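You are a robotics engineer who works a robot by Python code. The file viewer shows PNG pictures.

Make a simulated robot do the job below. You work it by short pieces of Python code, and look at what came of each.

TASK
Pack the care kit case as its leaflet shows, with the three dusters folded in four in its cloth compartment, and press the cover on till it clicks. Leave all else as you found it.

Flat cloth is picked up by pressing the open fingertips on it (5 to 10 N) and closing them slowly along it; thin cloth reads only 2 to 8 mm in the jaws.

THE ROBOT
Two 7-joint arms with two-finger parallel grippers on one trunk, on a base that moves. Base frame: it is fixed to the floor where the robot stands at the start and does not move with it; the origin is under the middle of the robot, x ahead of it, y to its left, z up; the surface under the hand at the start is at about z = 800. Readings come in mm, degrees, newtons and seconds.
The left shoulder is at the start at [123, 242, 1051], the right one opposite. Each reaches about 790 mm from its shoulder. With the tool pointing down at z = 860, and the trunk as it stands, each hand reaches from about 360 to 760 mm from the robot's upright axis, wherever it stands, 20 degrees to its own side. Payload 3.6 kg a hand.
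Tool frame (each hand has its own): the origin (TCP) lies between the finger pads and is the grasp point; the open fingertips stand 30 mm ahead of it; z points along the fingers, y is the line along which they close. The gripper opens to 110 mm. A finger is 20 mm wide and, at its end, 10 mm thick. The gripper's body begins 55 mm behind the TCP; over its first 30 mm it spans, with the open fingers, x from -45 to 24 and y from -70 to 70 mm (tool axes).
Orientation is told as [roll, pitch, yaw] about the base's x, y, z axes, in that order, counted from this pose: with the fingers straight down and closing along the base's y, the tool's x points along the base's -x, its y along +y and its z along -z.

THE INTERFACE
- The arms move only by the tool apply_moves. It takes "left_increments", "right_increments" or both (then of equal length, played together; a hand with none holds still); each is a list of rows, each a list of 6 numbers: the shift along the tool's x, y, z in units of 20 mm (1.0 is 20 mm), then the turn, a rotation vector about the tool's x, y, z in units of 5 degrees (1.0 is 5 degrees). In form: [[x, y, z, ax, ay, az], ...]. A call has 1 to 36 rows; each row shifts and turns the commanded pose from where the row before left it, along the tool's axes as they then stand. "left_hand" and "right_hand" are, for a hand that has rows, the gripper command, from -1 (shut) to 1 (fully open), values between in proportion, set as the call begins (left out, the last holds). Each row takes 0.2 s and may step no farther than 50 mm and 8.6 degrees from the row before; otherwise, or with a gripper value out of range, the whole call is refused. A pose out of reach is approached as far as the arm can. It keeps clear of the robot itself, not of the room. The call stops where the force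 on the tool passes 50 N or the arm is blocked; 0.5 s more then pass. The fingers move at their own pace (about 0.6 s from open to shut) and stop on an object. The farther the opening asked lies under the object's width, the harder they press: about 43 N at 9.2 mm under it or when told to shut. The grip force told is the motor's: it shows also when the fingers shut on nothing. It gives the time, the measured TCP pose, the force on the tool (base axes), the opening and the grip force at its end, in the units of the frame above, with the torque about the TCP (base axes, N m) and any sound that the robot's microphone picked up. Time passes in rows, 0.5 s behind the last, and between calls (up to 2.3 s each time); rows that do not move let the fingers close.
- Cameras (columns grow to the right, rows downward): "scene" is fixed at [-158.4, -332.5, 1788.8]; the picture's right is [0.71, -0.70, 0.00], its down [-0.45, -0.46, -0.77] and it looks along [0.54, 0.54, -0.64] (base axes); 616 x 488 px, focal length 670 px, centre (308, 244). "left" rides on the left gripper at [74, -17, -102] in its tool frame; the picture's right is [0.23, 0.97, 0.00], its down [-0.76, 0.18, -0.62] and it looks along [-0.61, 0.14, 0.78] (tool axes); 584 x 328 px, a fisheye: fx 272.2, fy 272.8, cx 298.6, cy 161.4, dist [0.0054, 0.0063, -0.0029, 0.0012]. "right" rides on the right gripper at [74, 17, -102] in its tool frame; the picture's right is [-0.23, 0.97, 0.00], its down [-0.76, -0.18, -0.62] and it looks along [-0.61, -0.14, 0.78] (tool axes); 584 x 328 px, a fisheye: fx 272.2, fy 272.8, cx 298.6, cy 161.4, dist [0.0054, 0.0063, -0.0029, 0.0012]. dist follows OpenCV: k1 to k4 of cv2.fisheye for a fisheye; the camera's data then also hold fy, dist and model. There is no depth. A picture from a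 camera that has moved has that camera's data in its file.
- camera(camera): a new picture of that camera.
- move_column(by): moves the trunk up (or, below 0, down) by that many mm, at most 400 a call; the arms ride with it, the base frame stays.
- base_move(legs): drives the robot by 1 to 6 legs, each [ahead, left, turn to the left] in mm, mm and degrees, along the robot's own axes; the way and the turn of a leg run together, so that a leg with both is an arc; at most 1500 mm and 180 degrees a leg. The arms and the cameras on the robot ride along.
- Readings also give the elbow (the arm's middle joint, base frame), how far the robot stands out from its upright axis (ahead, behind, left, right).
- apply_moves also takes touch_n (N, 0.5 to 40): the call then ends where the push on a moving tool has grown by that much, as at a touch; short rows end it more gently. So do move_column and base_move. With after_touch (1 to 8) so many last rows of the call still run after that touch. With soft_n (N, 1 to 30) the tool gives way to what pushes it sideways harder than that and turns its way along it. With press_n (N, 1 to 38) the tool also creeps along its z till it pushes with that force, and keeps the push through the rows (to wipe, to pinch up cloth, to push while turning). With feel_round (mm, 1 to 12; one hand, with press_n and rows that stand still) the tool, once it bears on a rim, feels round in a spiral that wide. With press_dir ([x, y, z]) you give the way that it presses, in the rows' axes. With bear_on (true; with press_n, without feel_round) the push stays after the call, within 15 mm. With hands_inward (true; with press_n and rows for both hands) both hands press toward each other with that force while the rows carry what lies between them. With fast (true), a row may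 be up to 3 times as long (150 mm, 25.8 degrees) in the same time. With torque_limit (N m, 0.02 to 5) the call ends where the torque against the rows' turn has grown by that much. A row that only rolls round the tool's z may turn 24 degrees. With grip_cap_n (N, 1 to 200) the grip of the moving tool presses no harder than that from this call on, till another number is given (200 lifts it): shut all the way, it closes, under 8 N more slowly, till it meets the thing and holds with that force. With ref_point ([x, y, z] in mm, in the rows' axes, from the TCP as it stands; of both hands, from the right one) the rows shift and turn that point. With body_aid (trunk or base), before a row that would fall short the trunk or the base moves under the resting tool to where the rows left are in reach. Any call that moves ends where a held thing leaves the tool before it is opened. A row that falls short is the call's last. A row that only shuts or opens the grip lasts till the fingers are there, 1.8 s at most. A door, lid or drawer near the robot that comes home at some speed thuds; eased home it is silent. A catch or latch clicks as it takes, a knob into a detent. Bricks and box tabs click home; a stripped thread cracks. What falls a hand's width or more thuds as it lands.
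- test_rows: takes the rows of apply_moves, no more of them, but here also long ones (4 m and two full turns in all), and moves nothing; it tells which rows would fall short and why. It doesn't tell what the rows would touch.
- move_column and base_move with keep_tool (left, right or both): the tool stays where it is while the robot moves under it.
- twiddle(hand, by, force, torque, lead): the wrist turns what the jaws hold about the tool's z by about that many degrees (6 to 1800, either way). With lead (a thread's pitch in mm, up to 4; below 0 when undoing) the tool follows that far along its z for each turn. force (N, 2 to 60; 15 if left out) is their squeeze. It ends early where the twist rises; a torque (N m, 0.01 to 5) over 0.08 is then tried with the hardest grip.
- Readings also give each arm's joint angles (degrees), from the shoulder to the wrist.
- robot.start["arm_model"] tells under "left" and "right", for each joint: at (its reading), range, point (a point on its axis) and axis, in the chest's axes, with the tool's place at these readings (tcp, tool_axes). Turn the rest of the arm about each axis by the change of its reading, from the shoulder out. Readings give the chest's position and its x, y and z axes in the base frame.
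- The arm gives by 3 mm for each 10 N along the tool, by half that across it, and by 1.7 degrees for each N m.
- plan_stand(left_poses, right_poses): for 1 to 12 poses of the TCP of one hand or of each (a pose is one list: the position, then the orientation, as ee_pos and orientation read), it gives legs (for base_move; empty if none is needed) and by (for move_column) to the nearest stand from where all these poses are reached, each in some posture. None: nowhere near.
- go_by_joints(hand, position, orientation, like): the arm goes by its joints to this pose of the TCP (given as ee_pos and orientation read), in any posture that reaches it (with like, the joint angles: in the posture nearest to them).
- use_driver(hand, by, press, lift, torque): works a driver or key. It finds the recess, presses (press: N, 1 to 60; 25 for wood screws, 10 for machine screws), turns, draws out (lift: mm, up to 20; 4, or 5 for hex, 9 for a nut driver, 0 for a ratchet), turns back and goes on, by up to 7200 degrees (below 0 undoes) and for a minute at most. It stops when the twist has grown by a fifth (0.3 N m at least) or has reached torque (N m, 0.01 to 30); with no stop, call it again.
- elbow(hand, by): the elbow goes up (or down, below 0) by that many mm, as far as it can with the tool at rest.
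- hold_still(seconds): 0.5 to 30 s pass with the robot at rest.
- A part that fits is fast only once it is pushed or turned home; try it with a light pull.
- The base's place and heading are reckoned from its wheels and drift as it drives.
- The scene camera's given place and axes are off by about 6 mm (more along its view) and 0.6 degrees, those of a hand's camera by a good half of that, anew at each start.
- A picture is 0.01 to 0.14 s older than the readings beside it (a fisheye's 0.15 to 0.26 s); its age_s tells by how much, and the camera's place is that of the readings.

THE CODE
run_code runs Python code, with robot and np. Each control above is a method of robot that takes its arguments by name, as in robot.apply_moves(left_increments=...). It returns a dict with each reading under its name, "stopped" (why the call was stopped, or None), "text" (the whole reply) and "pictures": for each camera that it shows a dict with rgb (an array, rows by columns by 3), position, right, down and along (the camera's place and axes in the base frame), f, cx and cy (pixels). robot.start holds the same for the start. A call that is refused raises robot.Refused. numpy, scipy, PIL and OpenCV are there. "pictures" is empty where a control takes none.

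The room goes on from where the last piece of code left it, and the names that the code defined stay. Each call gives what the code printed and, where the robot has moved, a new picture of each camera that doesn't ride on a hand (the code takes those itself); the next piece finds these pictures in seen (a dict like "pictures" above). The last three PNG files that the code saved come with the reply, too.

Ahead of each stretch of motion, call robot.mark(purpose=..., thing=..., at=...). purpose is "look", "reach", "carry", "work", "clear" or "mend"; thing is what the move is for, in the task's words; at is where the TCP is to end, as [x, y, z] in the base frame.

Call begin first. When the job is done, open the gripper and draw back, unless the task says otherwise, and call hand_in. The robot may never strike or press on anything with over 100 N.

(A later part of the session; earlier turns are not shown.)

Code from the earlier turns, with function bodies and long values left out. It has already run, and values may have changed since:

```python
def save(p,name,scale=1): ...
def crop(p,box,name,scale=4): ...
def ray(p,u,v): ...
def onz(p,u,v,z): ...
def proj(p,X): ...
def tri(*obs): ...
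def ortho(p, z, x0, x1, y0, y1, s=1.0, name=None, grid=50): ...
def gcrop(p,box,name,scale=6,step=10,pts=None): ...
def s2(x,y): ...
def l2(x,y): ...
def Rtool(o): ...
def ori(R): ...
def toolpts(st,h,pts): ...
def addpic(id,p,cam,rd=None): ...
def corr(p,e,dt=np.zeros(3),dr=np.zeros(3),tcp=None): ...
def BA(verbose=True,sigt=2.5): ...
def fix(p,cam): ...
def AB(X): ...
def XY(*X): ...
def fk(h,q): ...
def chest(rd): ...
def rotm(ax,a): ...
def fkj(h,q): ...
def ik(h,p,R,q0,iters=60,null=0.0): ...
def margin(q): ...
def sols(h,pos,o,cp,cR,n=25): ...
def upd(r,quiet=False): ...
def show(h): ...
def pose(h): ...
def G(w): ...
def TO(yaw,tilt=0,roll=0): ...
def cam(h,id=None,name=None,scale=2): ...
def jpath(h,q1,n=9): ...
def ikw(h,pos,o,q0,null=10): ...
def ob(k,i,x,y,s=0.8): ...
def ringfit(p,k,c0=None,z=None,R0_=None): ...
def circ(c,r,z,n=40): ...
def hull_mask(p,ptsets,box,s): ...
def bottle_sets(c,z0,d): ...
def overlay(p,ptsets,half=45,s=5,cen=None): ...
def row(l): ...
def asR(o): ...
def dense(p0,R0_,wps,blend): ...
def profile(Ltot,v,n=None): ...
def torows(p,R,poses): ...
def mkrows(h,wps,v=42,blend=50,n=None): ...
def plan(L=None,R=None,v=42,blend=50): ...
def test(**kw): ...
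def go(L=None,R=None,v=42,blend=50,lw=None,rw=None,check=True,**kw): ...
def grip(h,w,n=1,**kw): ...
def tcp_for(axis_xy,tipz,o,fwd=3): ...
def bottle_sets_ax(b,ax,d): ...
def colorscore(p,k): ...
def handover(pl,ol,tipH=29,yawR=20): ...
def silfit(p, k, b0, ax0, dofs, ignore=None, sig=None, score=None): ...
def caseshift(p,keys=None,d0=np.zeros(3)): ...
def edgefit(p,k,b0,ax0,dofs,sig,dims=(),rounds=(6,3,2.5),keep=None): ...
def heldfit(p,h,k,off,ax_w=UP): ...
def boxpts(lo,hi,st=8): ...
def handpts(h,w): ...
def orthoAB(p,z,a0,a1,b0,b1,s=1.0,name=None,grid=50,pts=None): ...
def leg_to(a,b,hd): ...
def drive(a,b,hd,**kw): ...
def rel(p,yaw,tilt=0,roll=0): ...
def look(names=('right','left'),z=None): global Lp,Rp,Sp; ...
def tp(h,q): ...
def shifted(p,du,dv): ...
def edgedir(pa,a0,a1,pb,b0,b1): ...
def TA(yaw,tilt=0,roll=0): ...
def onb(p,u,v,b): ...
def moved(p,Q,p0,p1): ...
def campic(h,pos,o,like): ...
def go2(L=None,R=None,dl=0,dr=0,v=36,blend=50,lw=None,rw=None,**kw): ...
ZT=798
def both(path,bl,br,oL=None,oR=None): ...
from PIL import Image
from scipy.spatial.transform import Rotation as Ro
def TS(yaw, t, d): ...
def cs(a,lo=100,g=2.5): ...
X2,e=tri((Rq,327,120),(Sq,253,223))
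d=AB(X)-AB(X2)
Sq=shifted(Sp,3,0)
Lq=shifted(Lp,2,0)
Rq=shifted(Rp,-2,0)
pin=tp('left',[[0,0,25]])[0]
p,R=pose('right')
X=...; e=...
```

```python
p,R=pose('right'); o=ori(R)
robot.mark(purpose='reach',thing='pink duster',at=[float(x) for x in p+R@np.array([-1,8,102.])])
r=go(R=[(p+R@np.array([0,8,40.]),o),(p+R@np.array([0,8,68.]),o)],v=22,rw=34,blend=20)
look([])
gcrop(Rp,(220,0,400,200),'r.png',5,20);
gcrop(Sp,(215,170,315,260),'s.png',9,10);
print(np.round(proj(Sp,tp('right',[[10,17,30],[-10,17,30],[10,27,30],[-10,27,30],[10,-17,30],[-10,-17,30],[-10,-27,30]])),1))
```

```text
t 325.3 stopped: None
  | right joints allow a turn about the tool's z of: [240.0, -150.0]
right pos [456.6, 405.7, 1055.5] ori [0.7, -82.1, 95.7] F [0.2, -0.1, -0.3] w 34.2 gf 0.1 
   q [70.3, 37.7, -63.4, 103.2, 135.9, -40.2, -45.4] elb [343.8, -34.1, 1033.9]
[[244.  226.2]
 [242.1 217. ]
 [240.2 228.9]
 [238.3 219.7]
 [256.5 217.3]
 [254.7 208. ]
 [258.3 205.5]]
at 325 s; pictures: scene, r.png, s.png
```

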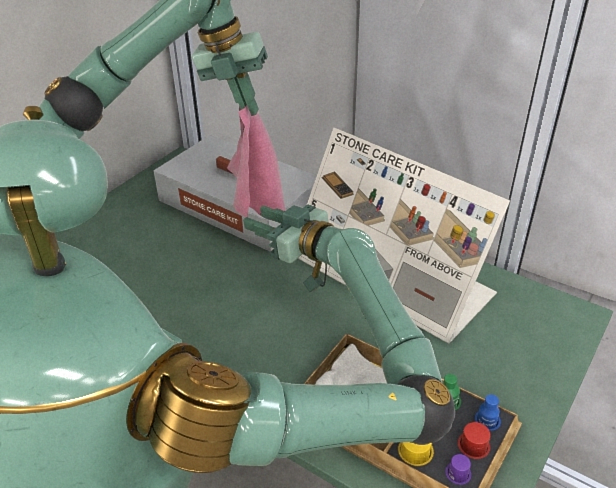

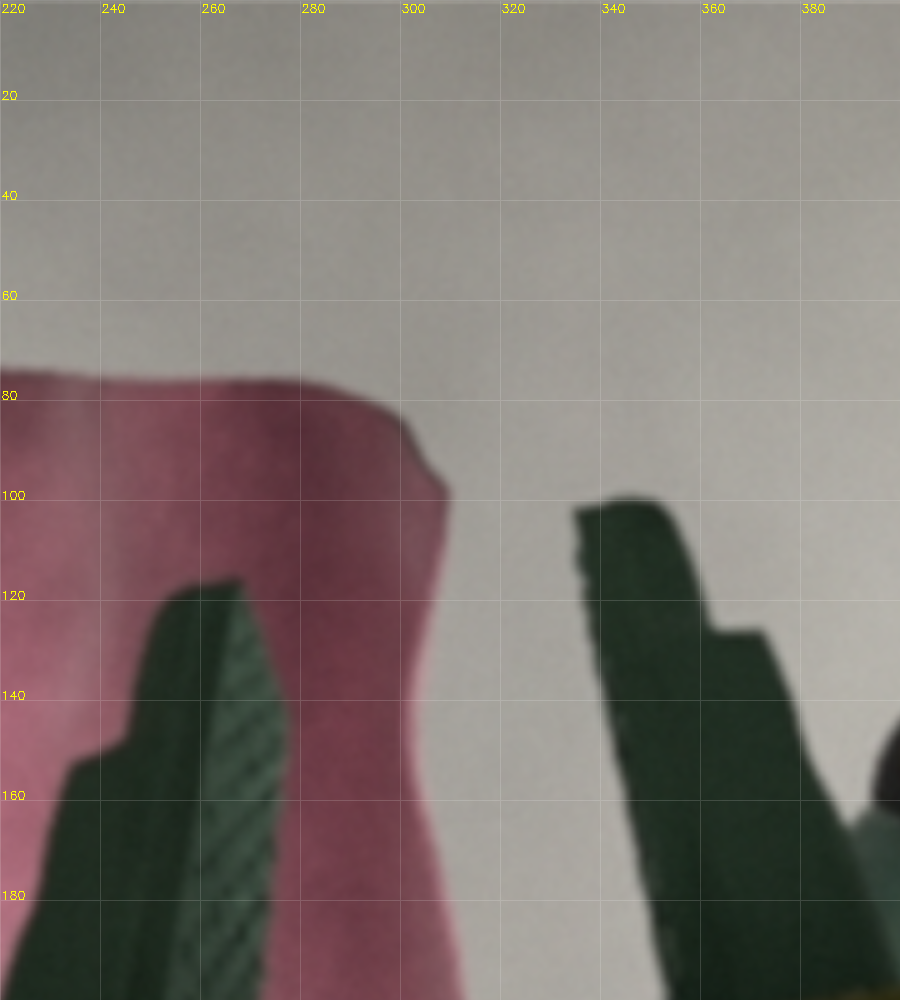

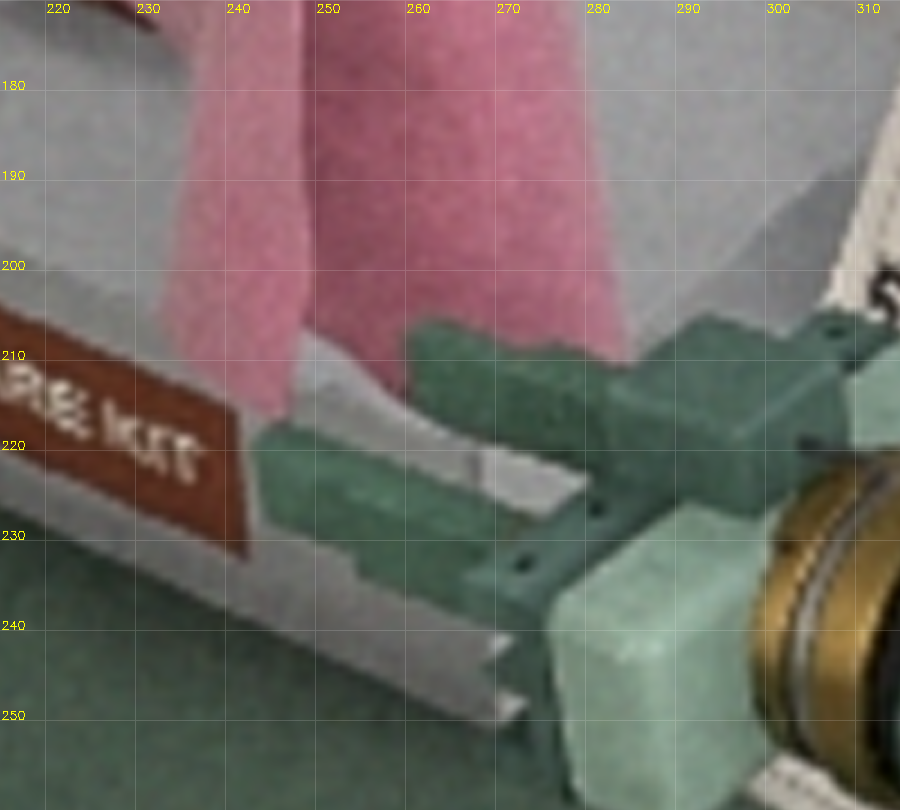

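```python
p,R=pose('right'); o=ori(R)
Sq=shifted(Sp,3,-0.5); Rq=shifted(Rp,-2,0)
X,e=tri((Rq,310,98),(Sq,247.5,217.3)); t=(X-p)@R; print(t,e)
d=t-np.array([8,0,8.]); d[1]=np.clip(d[1],-3,3); print(d)
if 25<d[2]<48 and abs(d[0])<10:
    r=go(R=[(p+R@d,o)],v=16)
    look([]); gcrop(Rp,(220,0,400,200),'r0.png',4,20);gcrop(Sp,(215,170,315,260),'s.png',7,10);
    r=grip('right',0,3)
    look([]); gcrop(Rp,(220,0,400,200),'r.png',4,20);
```

```text
[ 5.9  3.3 43. ] [2.618586505550906, 2.6158723831701907]
[-2.1  3.  35. ]
t 326.6 stopped: None
  | right joints allow a turn about the tool's z of: [240.0, -150.0]
right pos [449.8, 440.5, 1052.6] ori [0.3, -82.1, 96.1] F [0.1, 0.0, -0.2] w 34.2 gf 0.0 
   q [73.0, 33.1, -67.6, 101.7, 131.6, -35.3, -43.9] elb [356.1, -9.1, 1036.8]
t 327.5 stopped: None
  | right joints allow a turn about the tool's z of: [240.0, -150.0]
right pos [449.5, 440.0, 1052.2] ori [0.5, -82.1, 95.9] F [0.4, -0.1, -0.2] w 1.8 gf 43.0 
   q [72.9, 33.2, -67.5, 101.7, 131.7, -35.4, -44.0] elb [355.9, -9.9, 1035.9]
at 328 s; pictures: scene, r0.png, s.png, r.png
```

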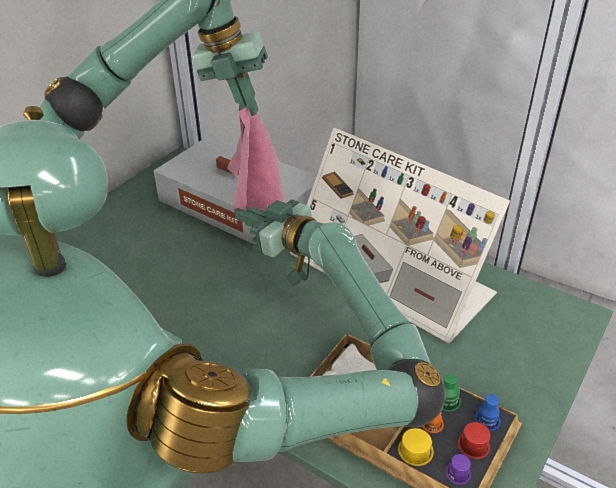

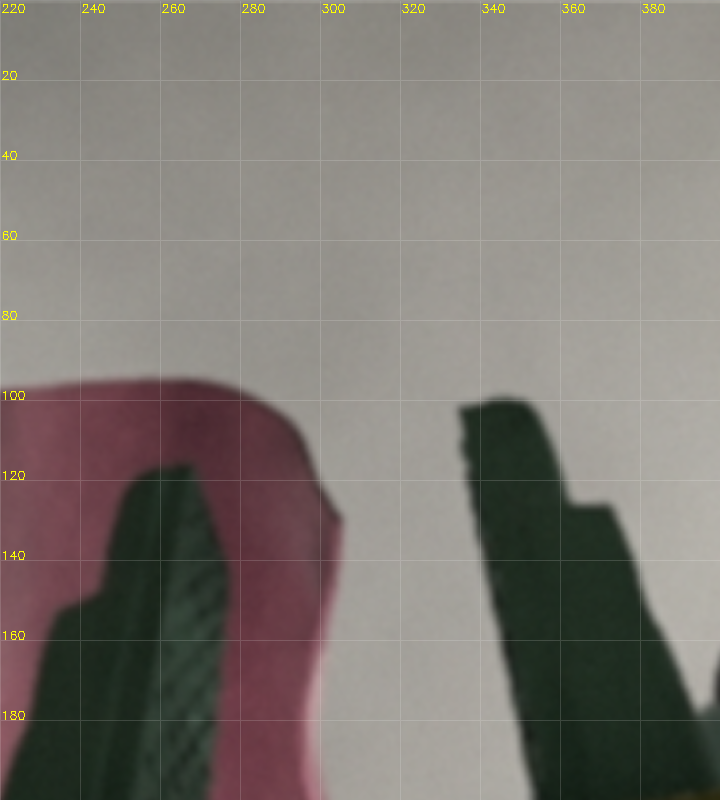

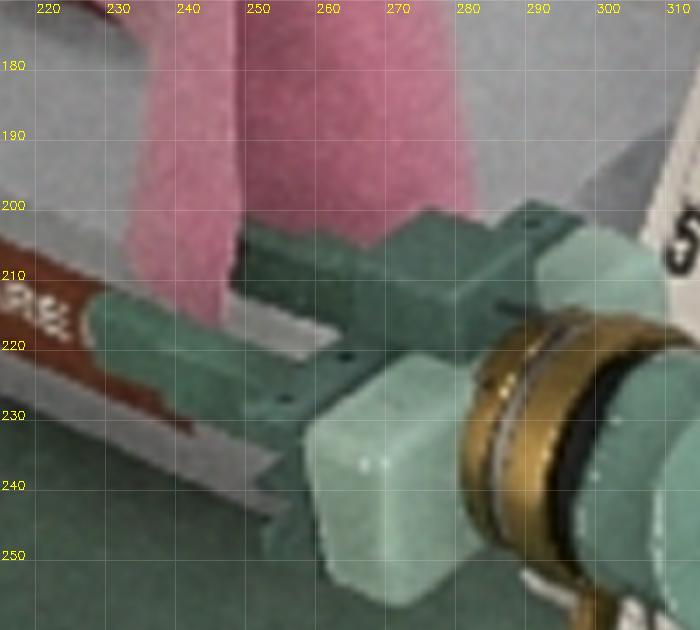

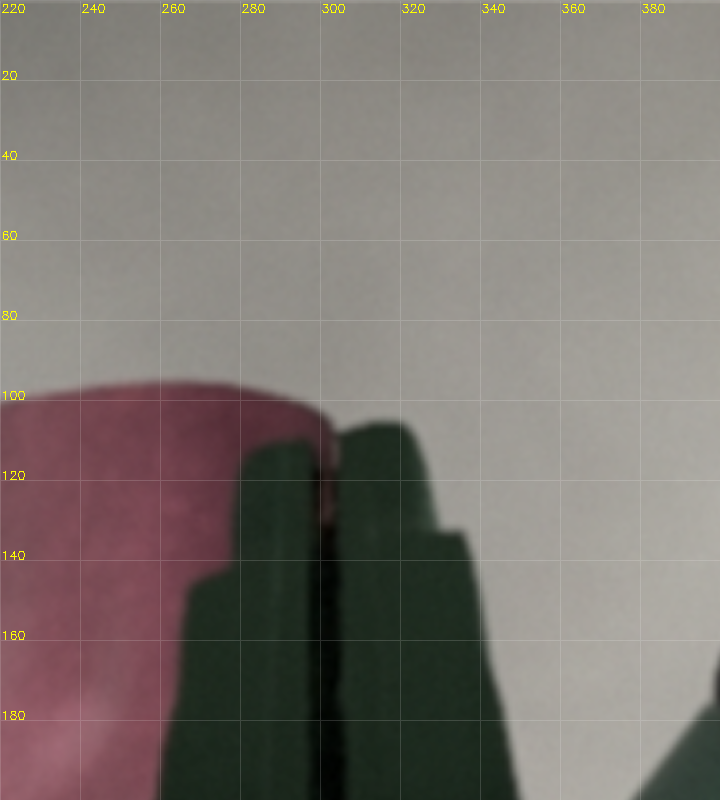

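```python
Lw=[(XY(575,478,1185),TS(-125,40,-85)),(XY(562,500,1090),TA(-98,75))]
Rw=[(XY(530,325,1140),TA(84,48)),(XY(550,345,1245),TS(80,15,55))]
a=plan(L=Lw,R=Rw,v=32,blend=60)
# check the distance between the two holds along the way
def sim(h,rows):
    p,R=pose(h); out=[]
    for r_ in rows:
        p=p+R@(np.array(r_[:3])*20); R=R@Ro.from_rotvec(np.radians(np.array(r_[3:])*5)).as_matrix(); out.append(p+R@[0,0,22])
    return np.array(out)
A=sim('left',a['left_increments']);B=sim('right',a['right_increments'])
print(np.round(np.linalg.norm(A-B,axis=1)))
print(robot.test_rows(**a)['text'])
```

```text
[191. 178. 163. 150. 140. 134. 132. 131. 130. 129. 129. 132. 140. 150.
 163. 177. 186. 190.]
every row is in reach
at 328 s; pictures: scene
```

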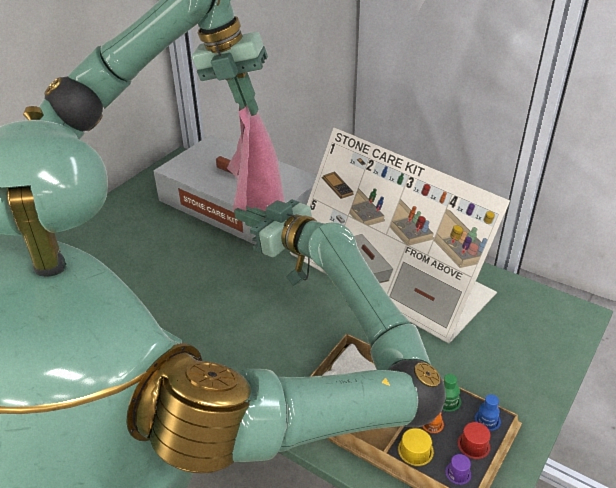

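```python
Lw=[(XY(575,478,1185),TS(-125,40,-85)),(XY(562,492,1092),TA(-98,75))]
robot.mark(purpose='carry',thing='pink duster',at=[float(x) for x in XY(550,345,1245)])
r=go(L=Lw,R=Rw,v=32,blend=60)
look(['left'])
gcrop(Sp,(150,90,350,290),'s.png',5,20);
```

```text
t 332.1 stopped: None
  | left joints allow a turn about the tool's z of: [190.0, -210.0]
  | right joints allow a turn about the tool's z of: [160.0, -220.0]
left pos [465.3, 584.6, 1092.3] ori [-0.6, -74.8, -87.0] F [2.8, -2.5, 0.0] w 2.7 gf 43.0 
   q [68.6, 40.9, -36.9, 79.9, 160.8, -101.2, -32.3] elb [187.0, 796.0, 1042.0]
right pos [479.4, 438.2, 1244.9] ori [-6.5, -13.7, 91.0] F [0.3, 0.5, -1.5] w 1.8 gf 42.9 
   q [134.5, 3.1, -91.6, 57.8, 155.9, -113.4, 15.8] elb [337.0, 150.0, 1327.1]
at 334 s; pictures: scene, left.png, s.png
```

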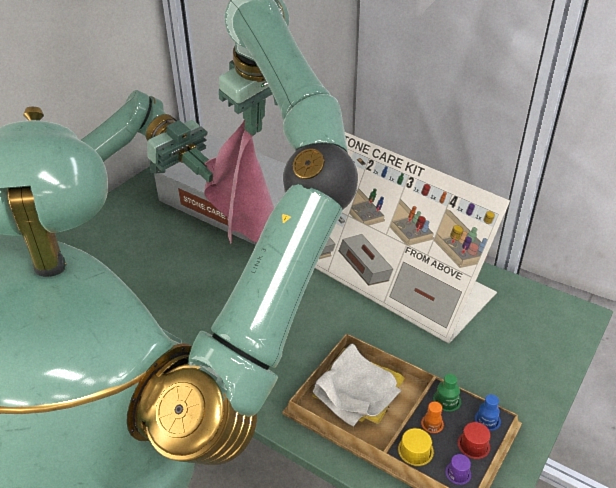

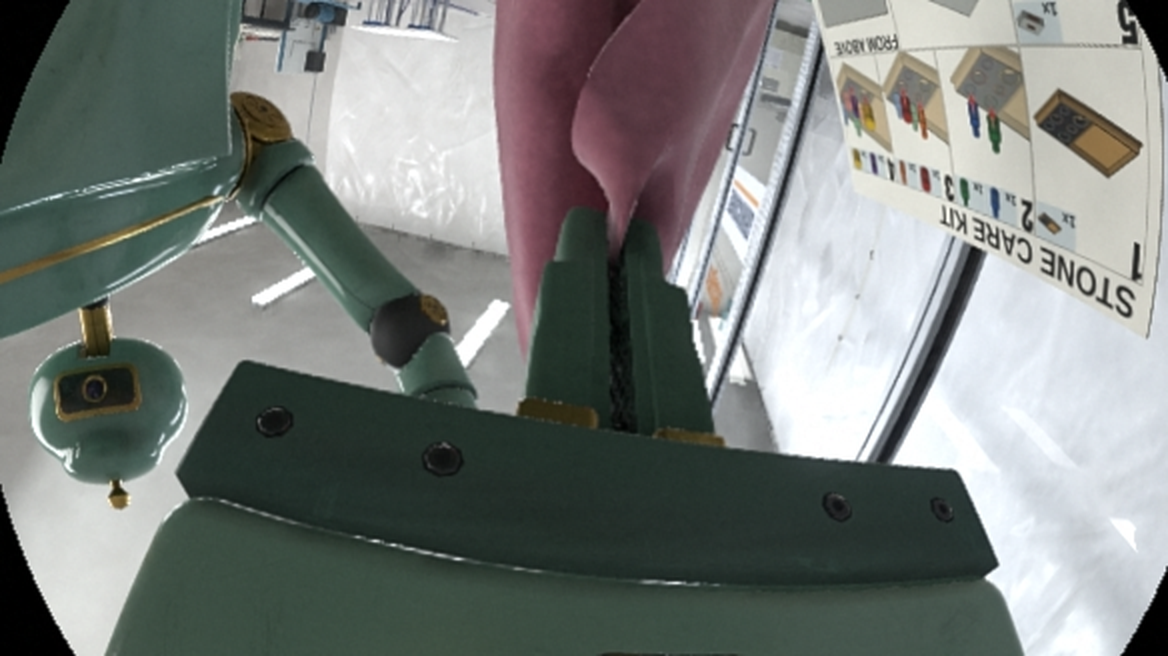

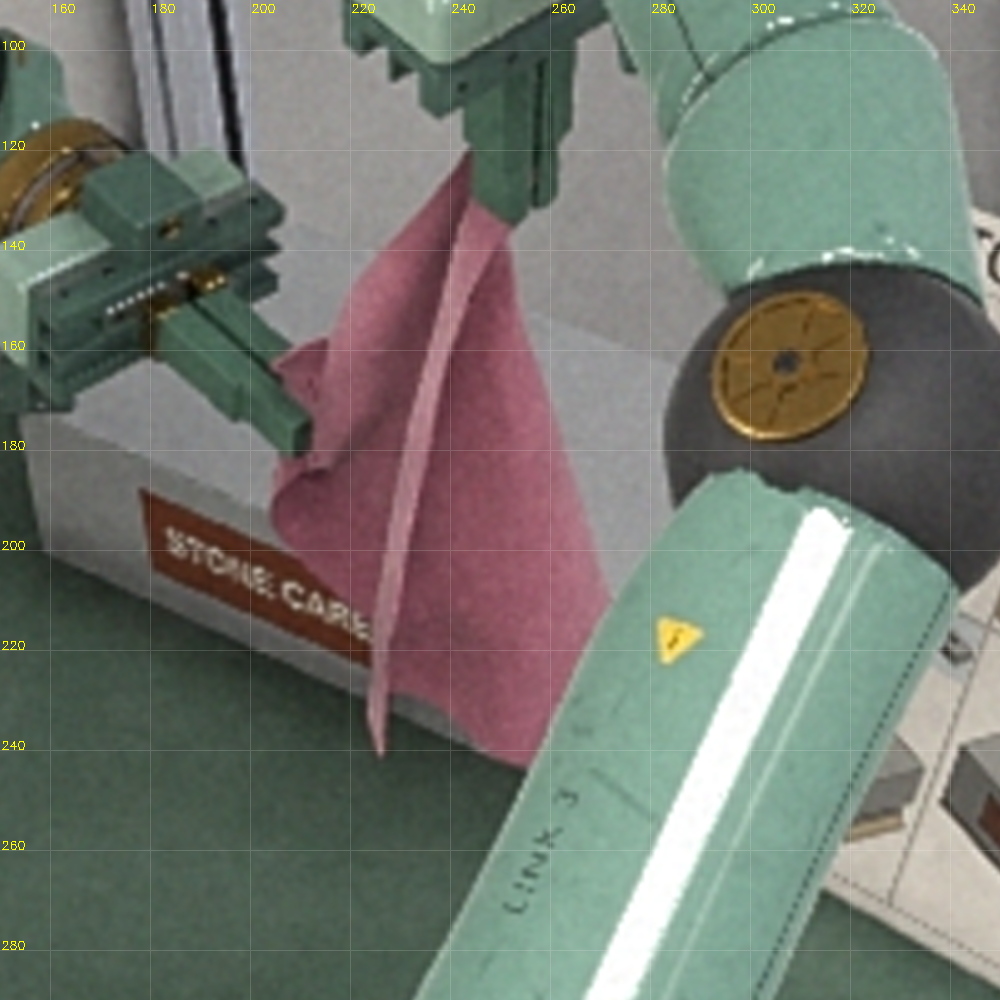

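```python
robot.mark(purpose='clear',thing='pink duster',at=[float(x) for x in XY(562,515,1050)])
r=go2(L=[(XY(564,512,1085),TA(-98,76)),(XY(562,518,1050),TA(-96,78))],dl=2,v=16,blend=15,lw=40)
upd(robot.hold_still(seconds=0.8))
look(['left','right'])
gcrop(Sp,(170,110,310,290),'s.png',6,10);
```

```text
t 337.3 stopped: None
  | left joints allow a turn about the tool's z of: [180.0, -210.0]
left pos [460.3, 610.7, 1049.3] ori [0.4, -78.2, -86.0] F [2.6, -2.4, -1.3] w 39.6 gf 0.0 
   q [59.4, 40.5, -29.8, 77.7, 160.6, -103.9, -36.9] elb [166.9, 793.0, 1011.1]
t 338.4 stopped: None
at 340 s; pictures: scene, left.png, right.png, s.png
```

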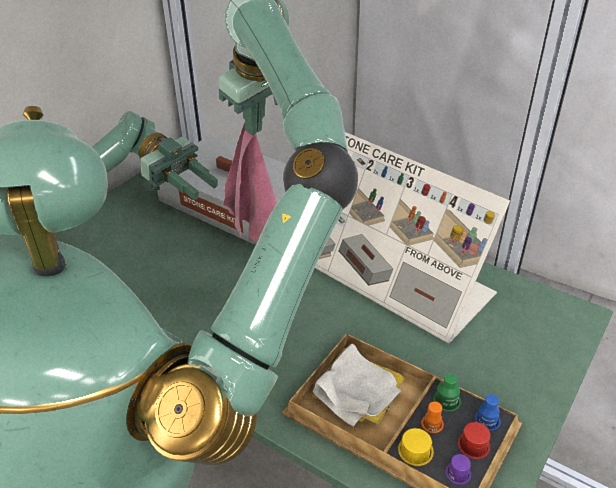

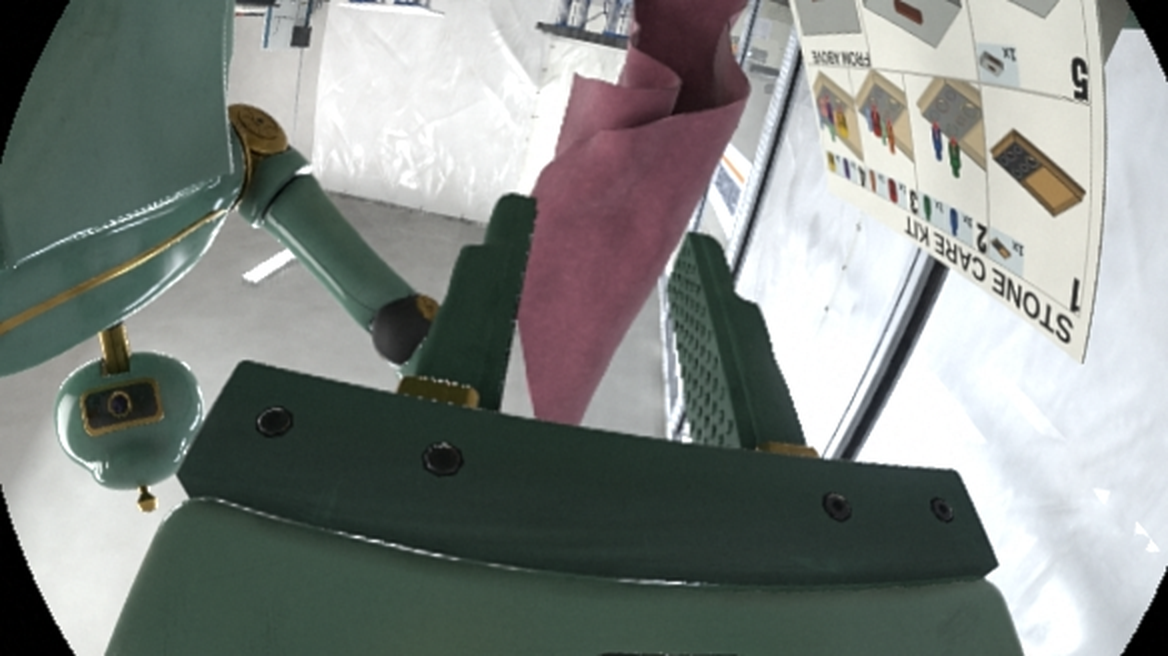

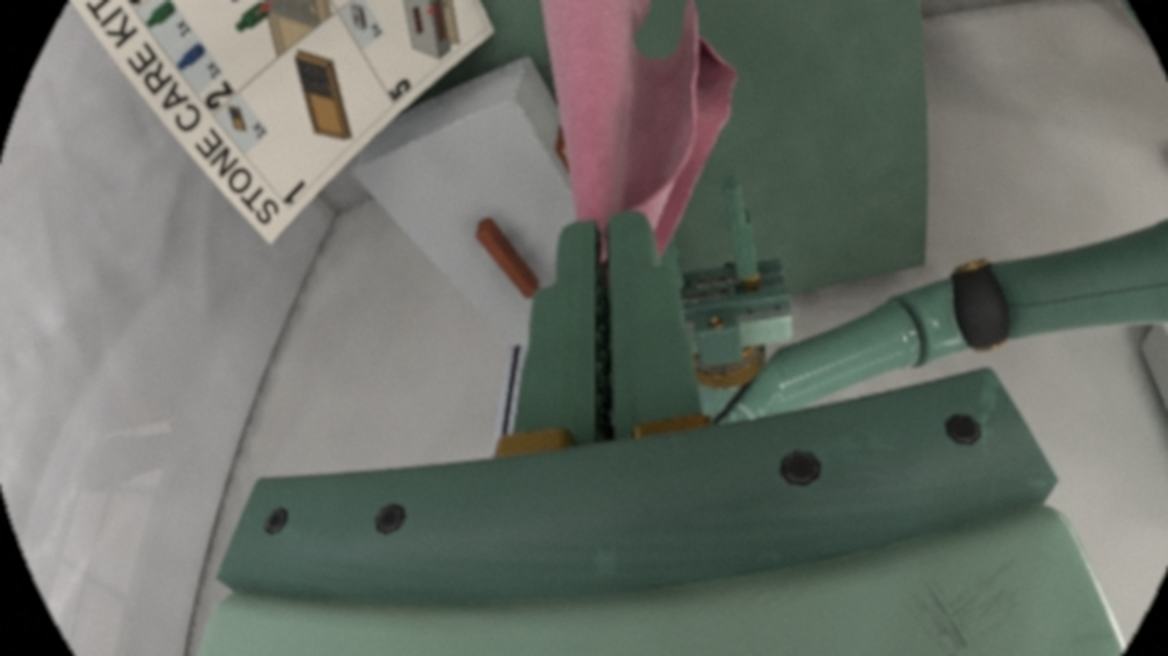

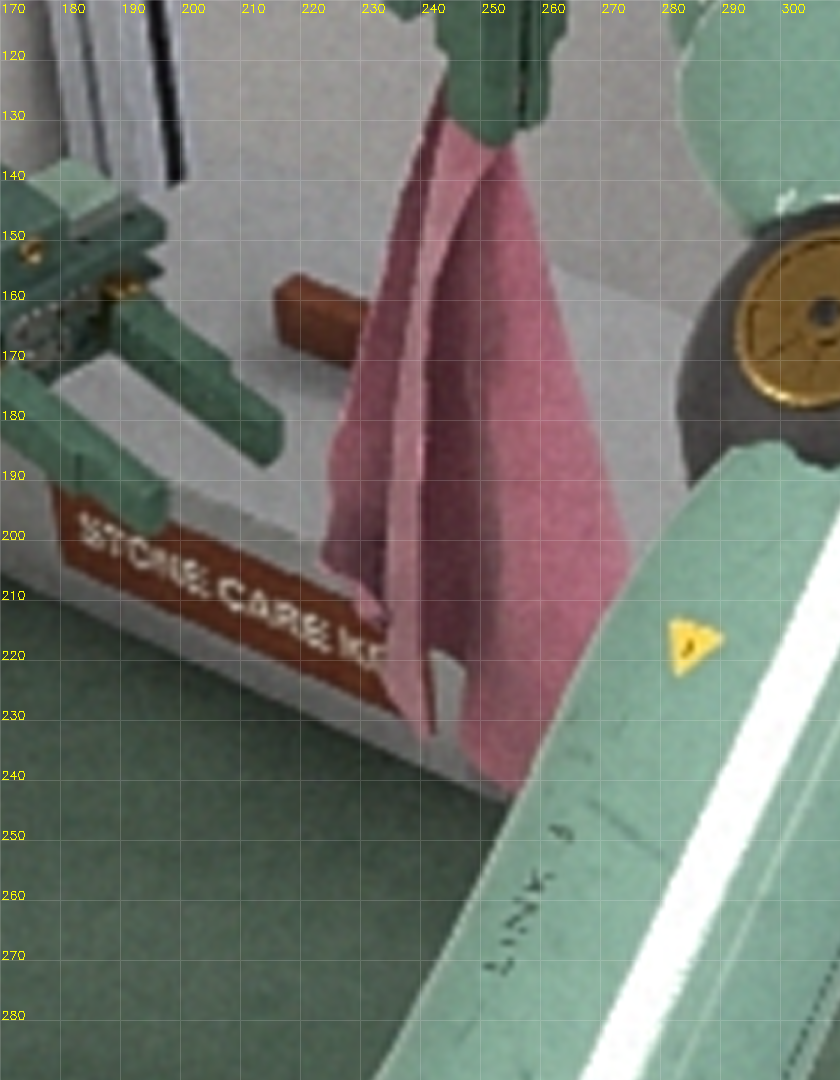

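```python
look([])
print(np.round(proj(Sp,tp('left',[[10,20,30],[-10,20,30],[-10,30,30],[10,-20,30],[-10,-20,30],[10,-30,30],[-10,-30,30]])),1))
Sq=shifted(Sp,3,2); Lq=shifted(Lp,2,0); Rq=shifted(Rp,-2,0)
pin=tp('right',[[0,0,20]])[0]; p,R=pose('left'); print(AB(pin))
for n,obs in [('Afold',[(Sq,223,204),(Lq,278,78),(Rq,368,36)]),('Atip',[(Sq,233,215),(Rq,350,19)]),('Aup',[(Sq,224.5,187),(Lq,266,93)]),('B',[(Sq,241,233),(Lq,287.5,37)]),('Bfold',[(Sq,234,222),(Lq,340,40)]),('bigfold',[(Lq,375,45),(Sq,243,195)])]:
    X,e=tri(*obs); print(n,AB(X),np.round(e,1),'d',round(np.linalg.norm(X-pin)),'tool',np.round((X-p)@R),'R',np.round(proj(Rq,X)),'L',np.round(proj(Lq,X)),'S',np.round(proj(Sq,X)))
gcrop(Lp,(245,0,390,130),'l.png',7,10);
gcrop(Rp,(265,0,385,135),'r.png',7,10);
gcrop(Sp,(210,170,280,250),'s.png',11,10);
```

```text
[[210.9 186.3]
 [211.3 178.8]
 [215.  176.6]
 [195.9 195.4]
 [196.2 187.9]
 [192.1 197.7]
 [192.3 190.2]]
[ 552.8  349.3 1225.8]
Afold [ 521.8  411.7 1044.4] [13.6 14.5 15.8] d 194 tool [-18. -29. 109.] R [356.  43.] L [263.  86.] S [225. 211.]
Atip [ 517.6  383.  1048.1] [4.1 4.1] d 184 tool [-27. -30. 137.] R [353.  22.] L [263.  84.] S [235. 216.]
Aup [ 539.9  432.2 1059.2] [18.4 18.4] d 187 tool [-28. -13.  84.] R [347.  69.] L [277. 114.] S [222. 196.]
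B [ 529.6  383.  1000.4] [0.8 0.8] d 229 tool [ 19. -18. 145.] R [339.   9.] L [287.  36.] S [241. 233.]
Bfold [567.9 430.5 989. ] [6.6 6.6] d 251 tool [41. 15. 98.] R [322.  45.] L [335.  32.] S [235. 219.]
bigfold [ 605.   444.3 1002. ] [14.8 14.8] d 249 tool [32. 50. 78.] R [301.  66.] L [384.  65.] S [241. 202.]
at 342 s; pictures: l.png, r.png, s.png
```

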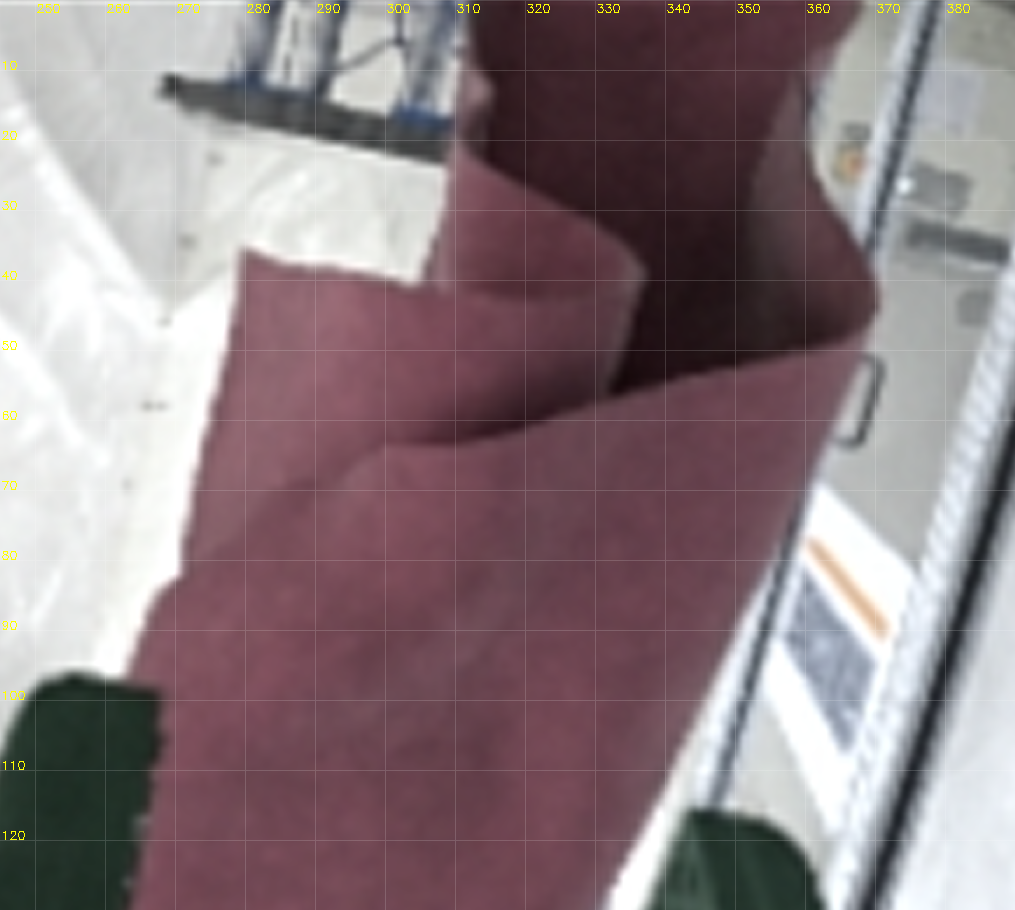

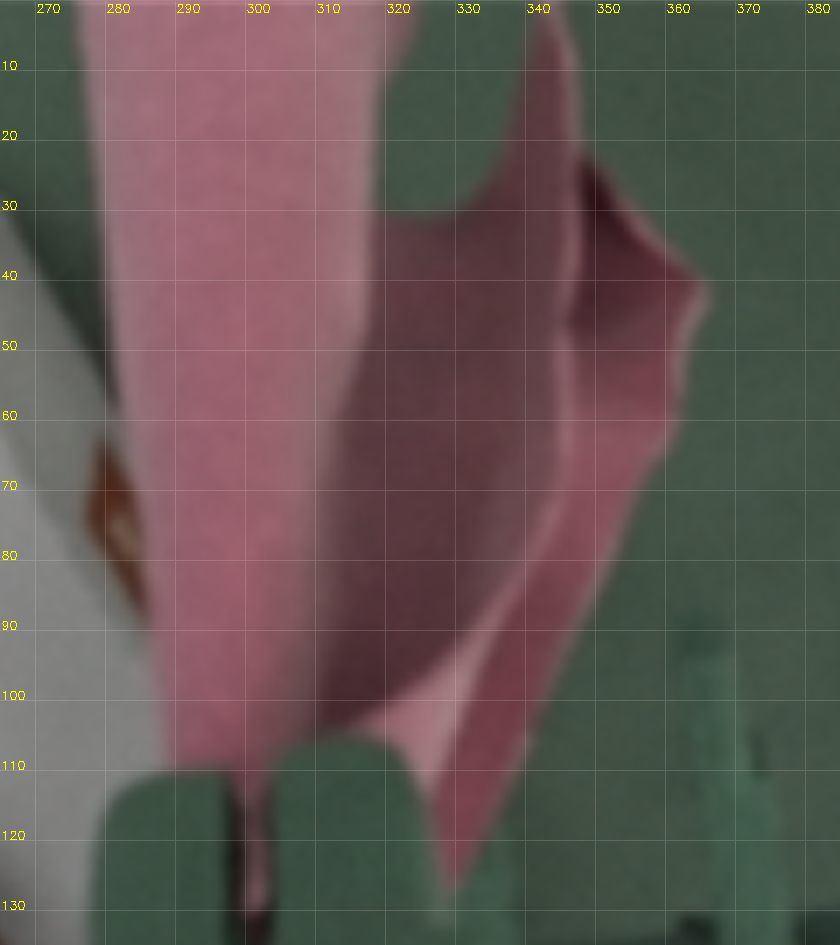

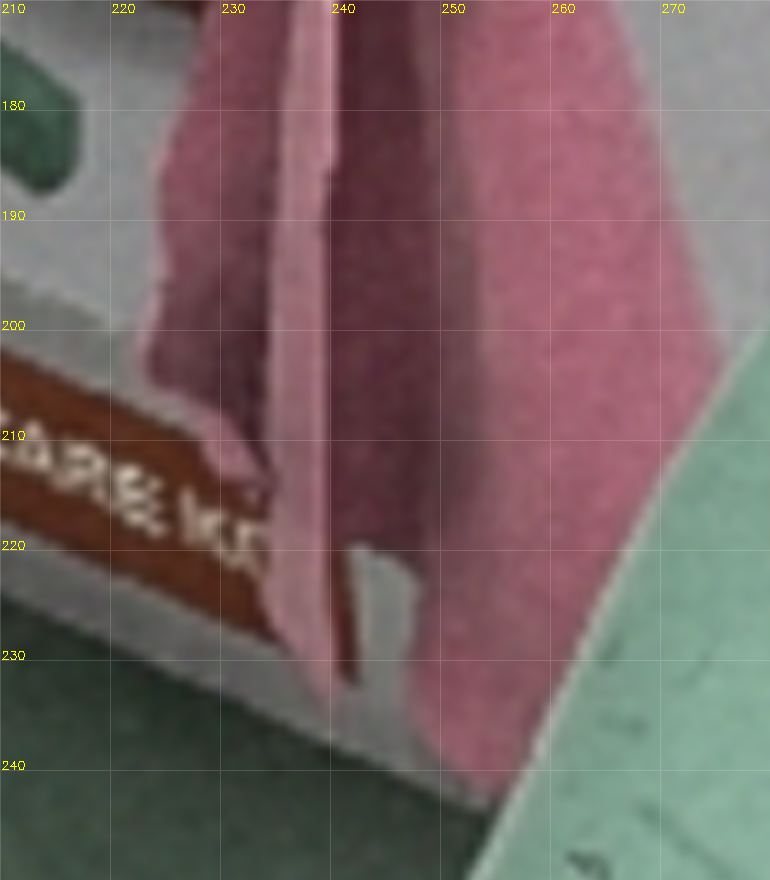

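```python
Sq=shifted(Sp,2,0)
for n,obs in [('Atip',[(Sq,223,203),(Lq,268,85),(Rq,366,42)]),('Atip sl',[(Sq,223,203),(Lq,268,85)]),('Atip sr',[(Sq,223,203),(Rq,366,42)]),('Atip lr',[(Lq,268,85),(Rq,366,42)]),('Aedge',[(Sq,232,213),(Lq,299,64)]),('B',[(Sq,240.5,234),(Lq,279.5,35.5)]),('Bedge',[(Sq,234,225),(Lq,305,41)])]:
    X,e=tri(*obs); print(n,AB(X),np.round(e,1),'d',round(np.linalg.norm(X-pin)),'tool',np.round((X-p)@R),'R',np.round(proj(Rq,X)),'L',np.round(proj(Lq,X)),'S',np.round(proj(Sq,X)))
print(np.round(proj(Rp,tp('left',[[-10,-20,30],[-10,-30,30],[10,-20,30]])),1))
for uv in [(337,39),(370,45),(310,20)]:
    d=ray(Lq,*uv); print(uv,[ (AB(Lq['position']+d*t).round(0).tolist(), proj(Sq,Lq['position']+d*t).round(0).tolist(), round(np.linalg.norm(Lq['position']+d*t-pin))) for t in (200,230,260,290)])
```

```text
Atip [ 520.3  411.6 1049.2] [8.3 8.7 9.5] d 190 tool [-23. -31. 108.] R [358.  45.] L [260.  91.] S [223. 207.]
Atip sl [ 530.5  422.8 1043.5] [4.4 4.4] d 198 tool [-15. -22.  98.] R [352.  53.] L [271.  90.] S [222. 205.]
Atip sr [ 510.5  400.  1069.6] [0.8 0.8] d 170 tool [-45. -39. 116.] R [367.  43.] L [248. 109.] S [223. 203.]
Atip lr [ 518.4  412.7 1043. ] [7.7 7.7] d 196 tool [-16. -33. 109.] R [359.  43.] L [259.  84.] S [222. 210.]
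Aedge [ 546.7  414.8 1019.2] [0.7 0.7] d 217 tool [  8.  -5. 109.] R [335.  41.] L [298.  63.] S [232. 213.]
B [ 521.7  375.7 1001. ] [0.3 0.3] d 228 tool [ 17. -25. 153.] R [343.   2.] L [279.  35.] S [241. 234.]
Bedge [544.4 408.4 998.1] [4. 4.] d 235 tool [ 27.  -6. 120.] R [334.  29.] L [302.  37.] S [235. 223.]
[[362.4 100.9]
 [370.   99.5]
 [361.1  93.7]]
(337, 39) [([570.0, 433.0, 993.0], [234.0, 214.0], 247), ([572.0, 403.0, 993.0], [246.0, 219.0], 240), ([574.0, 373.0, 992.0], [259.0, 224.0], 236), ([576.0, 343.0, 991.0], [272.0, 229.0], 236)]
(370, 45) [([594.0, 436.0, 991.0], [240.0, 209.0], 253), ([599.0, 406.0, 990.0], [254.0, 213.0], 247), ([605.0, 377.0, 989.0], [267.0, 217.0], 244), ([610.0, 347.0, 988.0], [281.0, 221.0], 244)]
(310, 20) [([549.0, 433.0, 985.0], [227.0, 223.0], 255), ([547.0, 403.0, 983.0], [239.0, 230.0], 249), ([546.0, 373.0, 981.0], [250.0, 236.0], 246), ([545.0, 343.0, 979.0], [262.0, 243.0], 247)]
at 342 s; pictures: none, as the robot has not moved
```

```python
test(R=[(XY(530,340,1250),TS(-28,22,85))],L=[(XY(495,490,1025),TA(-58,80))])
for yaw,t in [(-90,40),(-75,40),(-60,40),(-90,55),(-75,55),(-70,25)]:
    o=TS(yaw,t,90)
    path=[(XY(530,340,1250),TS(-28,22,85)),(XY(500,275,1110),o)]+[(XY(a,275,ZT+30+h),o) for a,h in [(600,255),(555,195),(470,130),(375,85),(425,100),(475,92),(537,11)]]
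    print(yaw,t); test(R=path)
```

```text
17 rows: every row is in reach
-90 40
40 rows: every row is in reach
-75 40
38 rows: every row is in reach
-60 40
37 rows: every row is in reach
-90 55
41 rows: every row is in reach
-75 55
39 rows: every row is in reach
-70 25
37 rows: every row is in reach
at 342 s; pictures: scene
```

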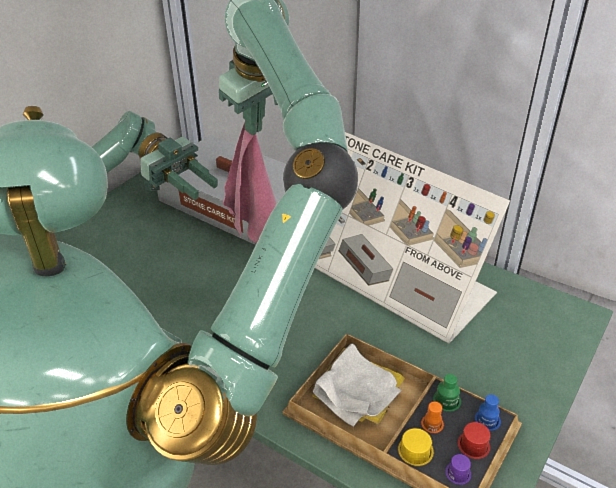

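```python
robot.mark(purpose='reach',thing='pink duster',at=[float(x) for x in XY(560,385,1010)])
r=go(R=[(XY(535,332,1250),TS(-45,25,88))],L=[(XY(525,505,1022),TA(-74,80))],v=36)
upd(robot.hold_still(seconds=1.0))
look(['left','right'])
gcrop(Sp,(170,110,310,290),'s.png',6,10);
```

```text
t 347.4 stopped: None
  | left joints allow a turn about the tool's z of: [190.0, -240.0]
  | right joints allow a turn about the tool's z of: [30.0, -350.0]
left pos [426.2, 590.9, 1022.9] ori [1.5, -79.8, -65.5] F [3.0, -2.0, -1.7] w 39.6 gf 0.0 
   q [34.3, 47.7, -17.0, 107.1, 134.5, -66.7, -37.9] elb [73.2, 809.9, 966.9]
right pos [466.6, 422.2, 1250.3] ori [18.7, 16.8, -31.8] F [0.0, -0.3, -0.3] w 1.8 gf 43.3 
   q [126.8, 11.1, -80.1, 64.3, 157.1, -112.0, 143.3] elb [361.0, 109.1, 1298.2]
t 348.7 stopped: None
at 349 s; pictures: scene, left.png, right.png, s.png
```

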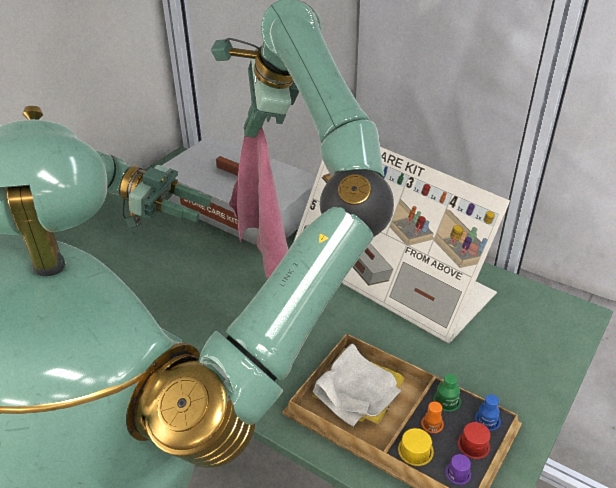

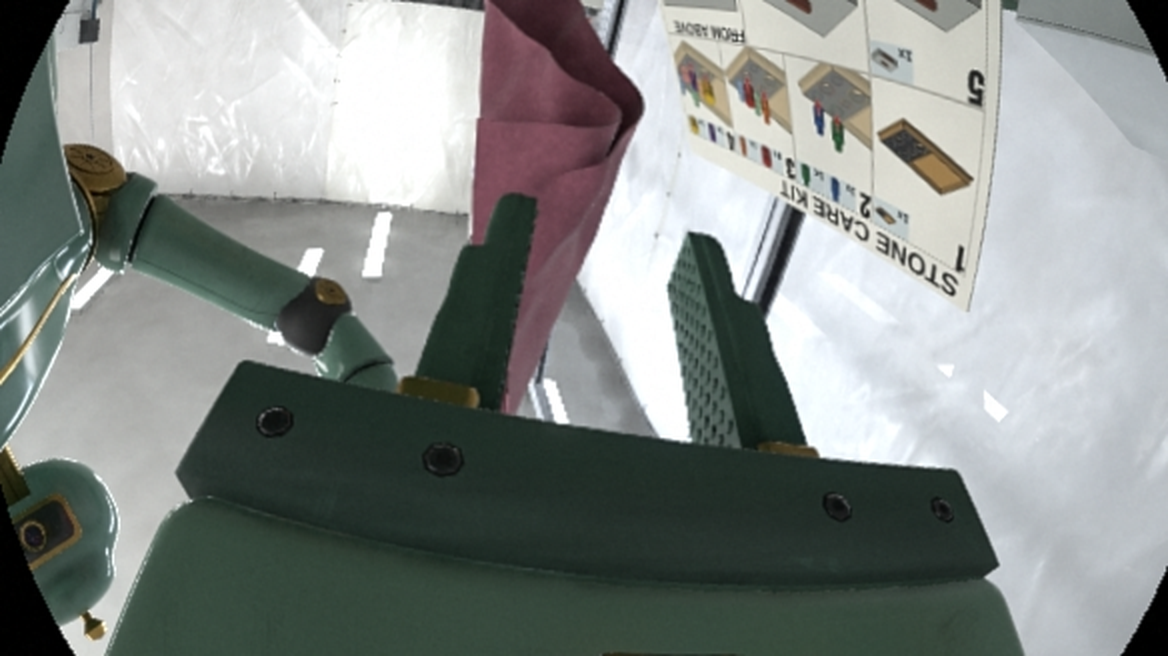

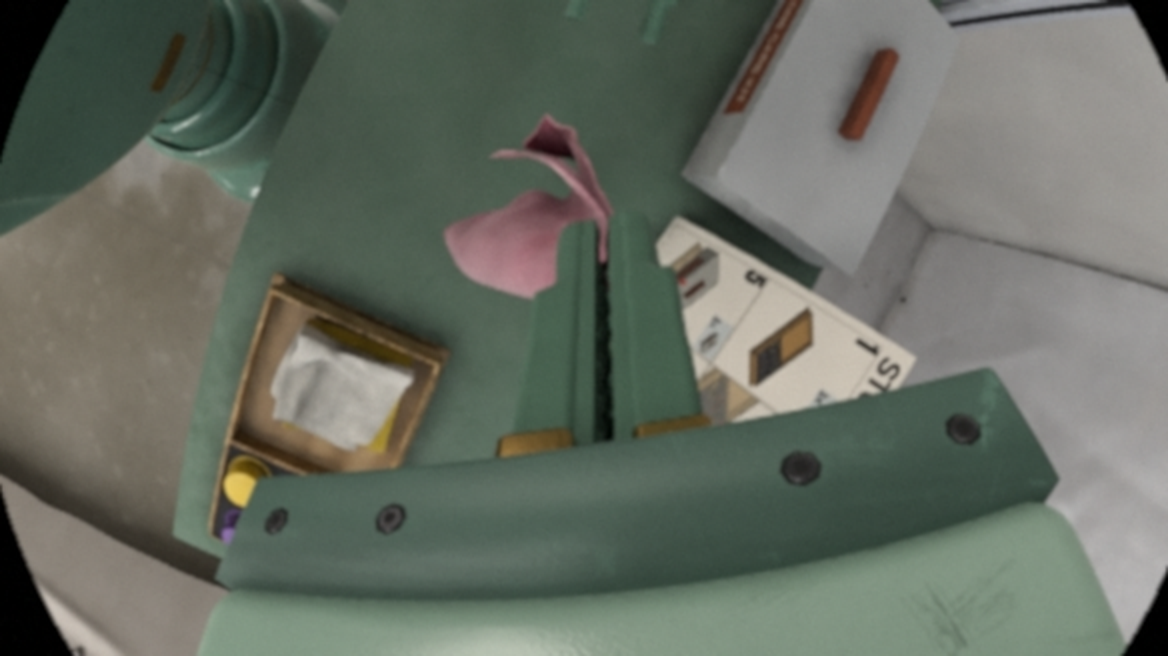

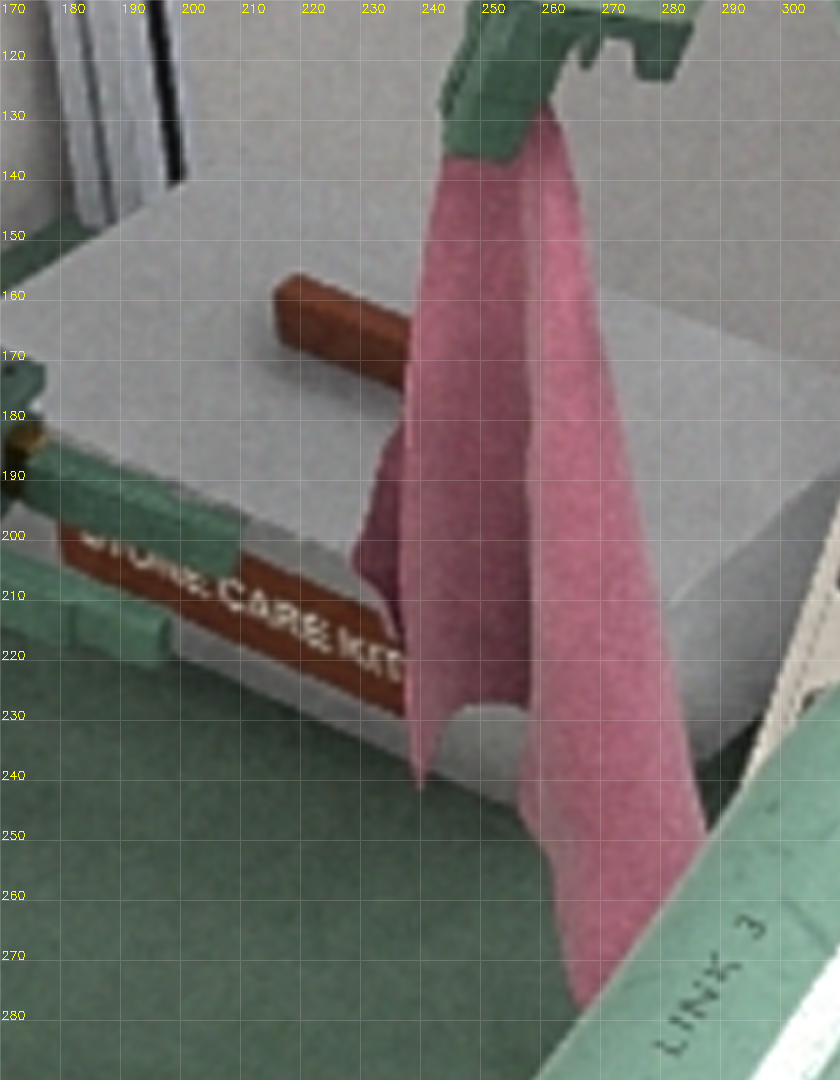

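```python
look([])
print(np.round(proj(Sp,tp('left',[[10,20,30],[-10,20,30],[-10,30,30],[10,-20,30],[-10,-20,30],[10,-30,30],[-10,-30,30]])),1))
print(np.round(proj(Rp,tp('left',[[-10,-25,30],[-10,25,30]]))*2,1))
gcrop(Lp,(225,0,335,130),'l.png',7,10);
gcrop(Rp,(215,45,325,160),'r.png',8,10);
gcrop(Sp,(215,170,295,290),'s.png',8,10);
```

```text
[[205.3 204.4]
 [205.8 196.6]
 [208.  193.8]
 [196.4 216.1]
 [196.8 208.3]
 [194.1 219.1]
 [194.5 211.3]]
[[588.1   7.7]
 [662.4  30.3]]
at 349 s; pictures: l.png, r.png, s.png
```

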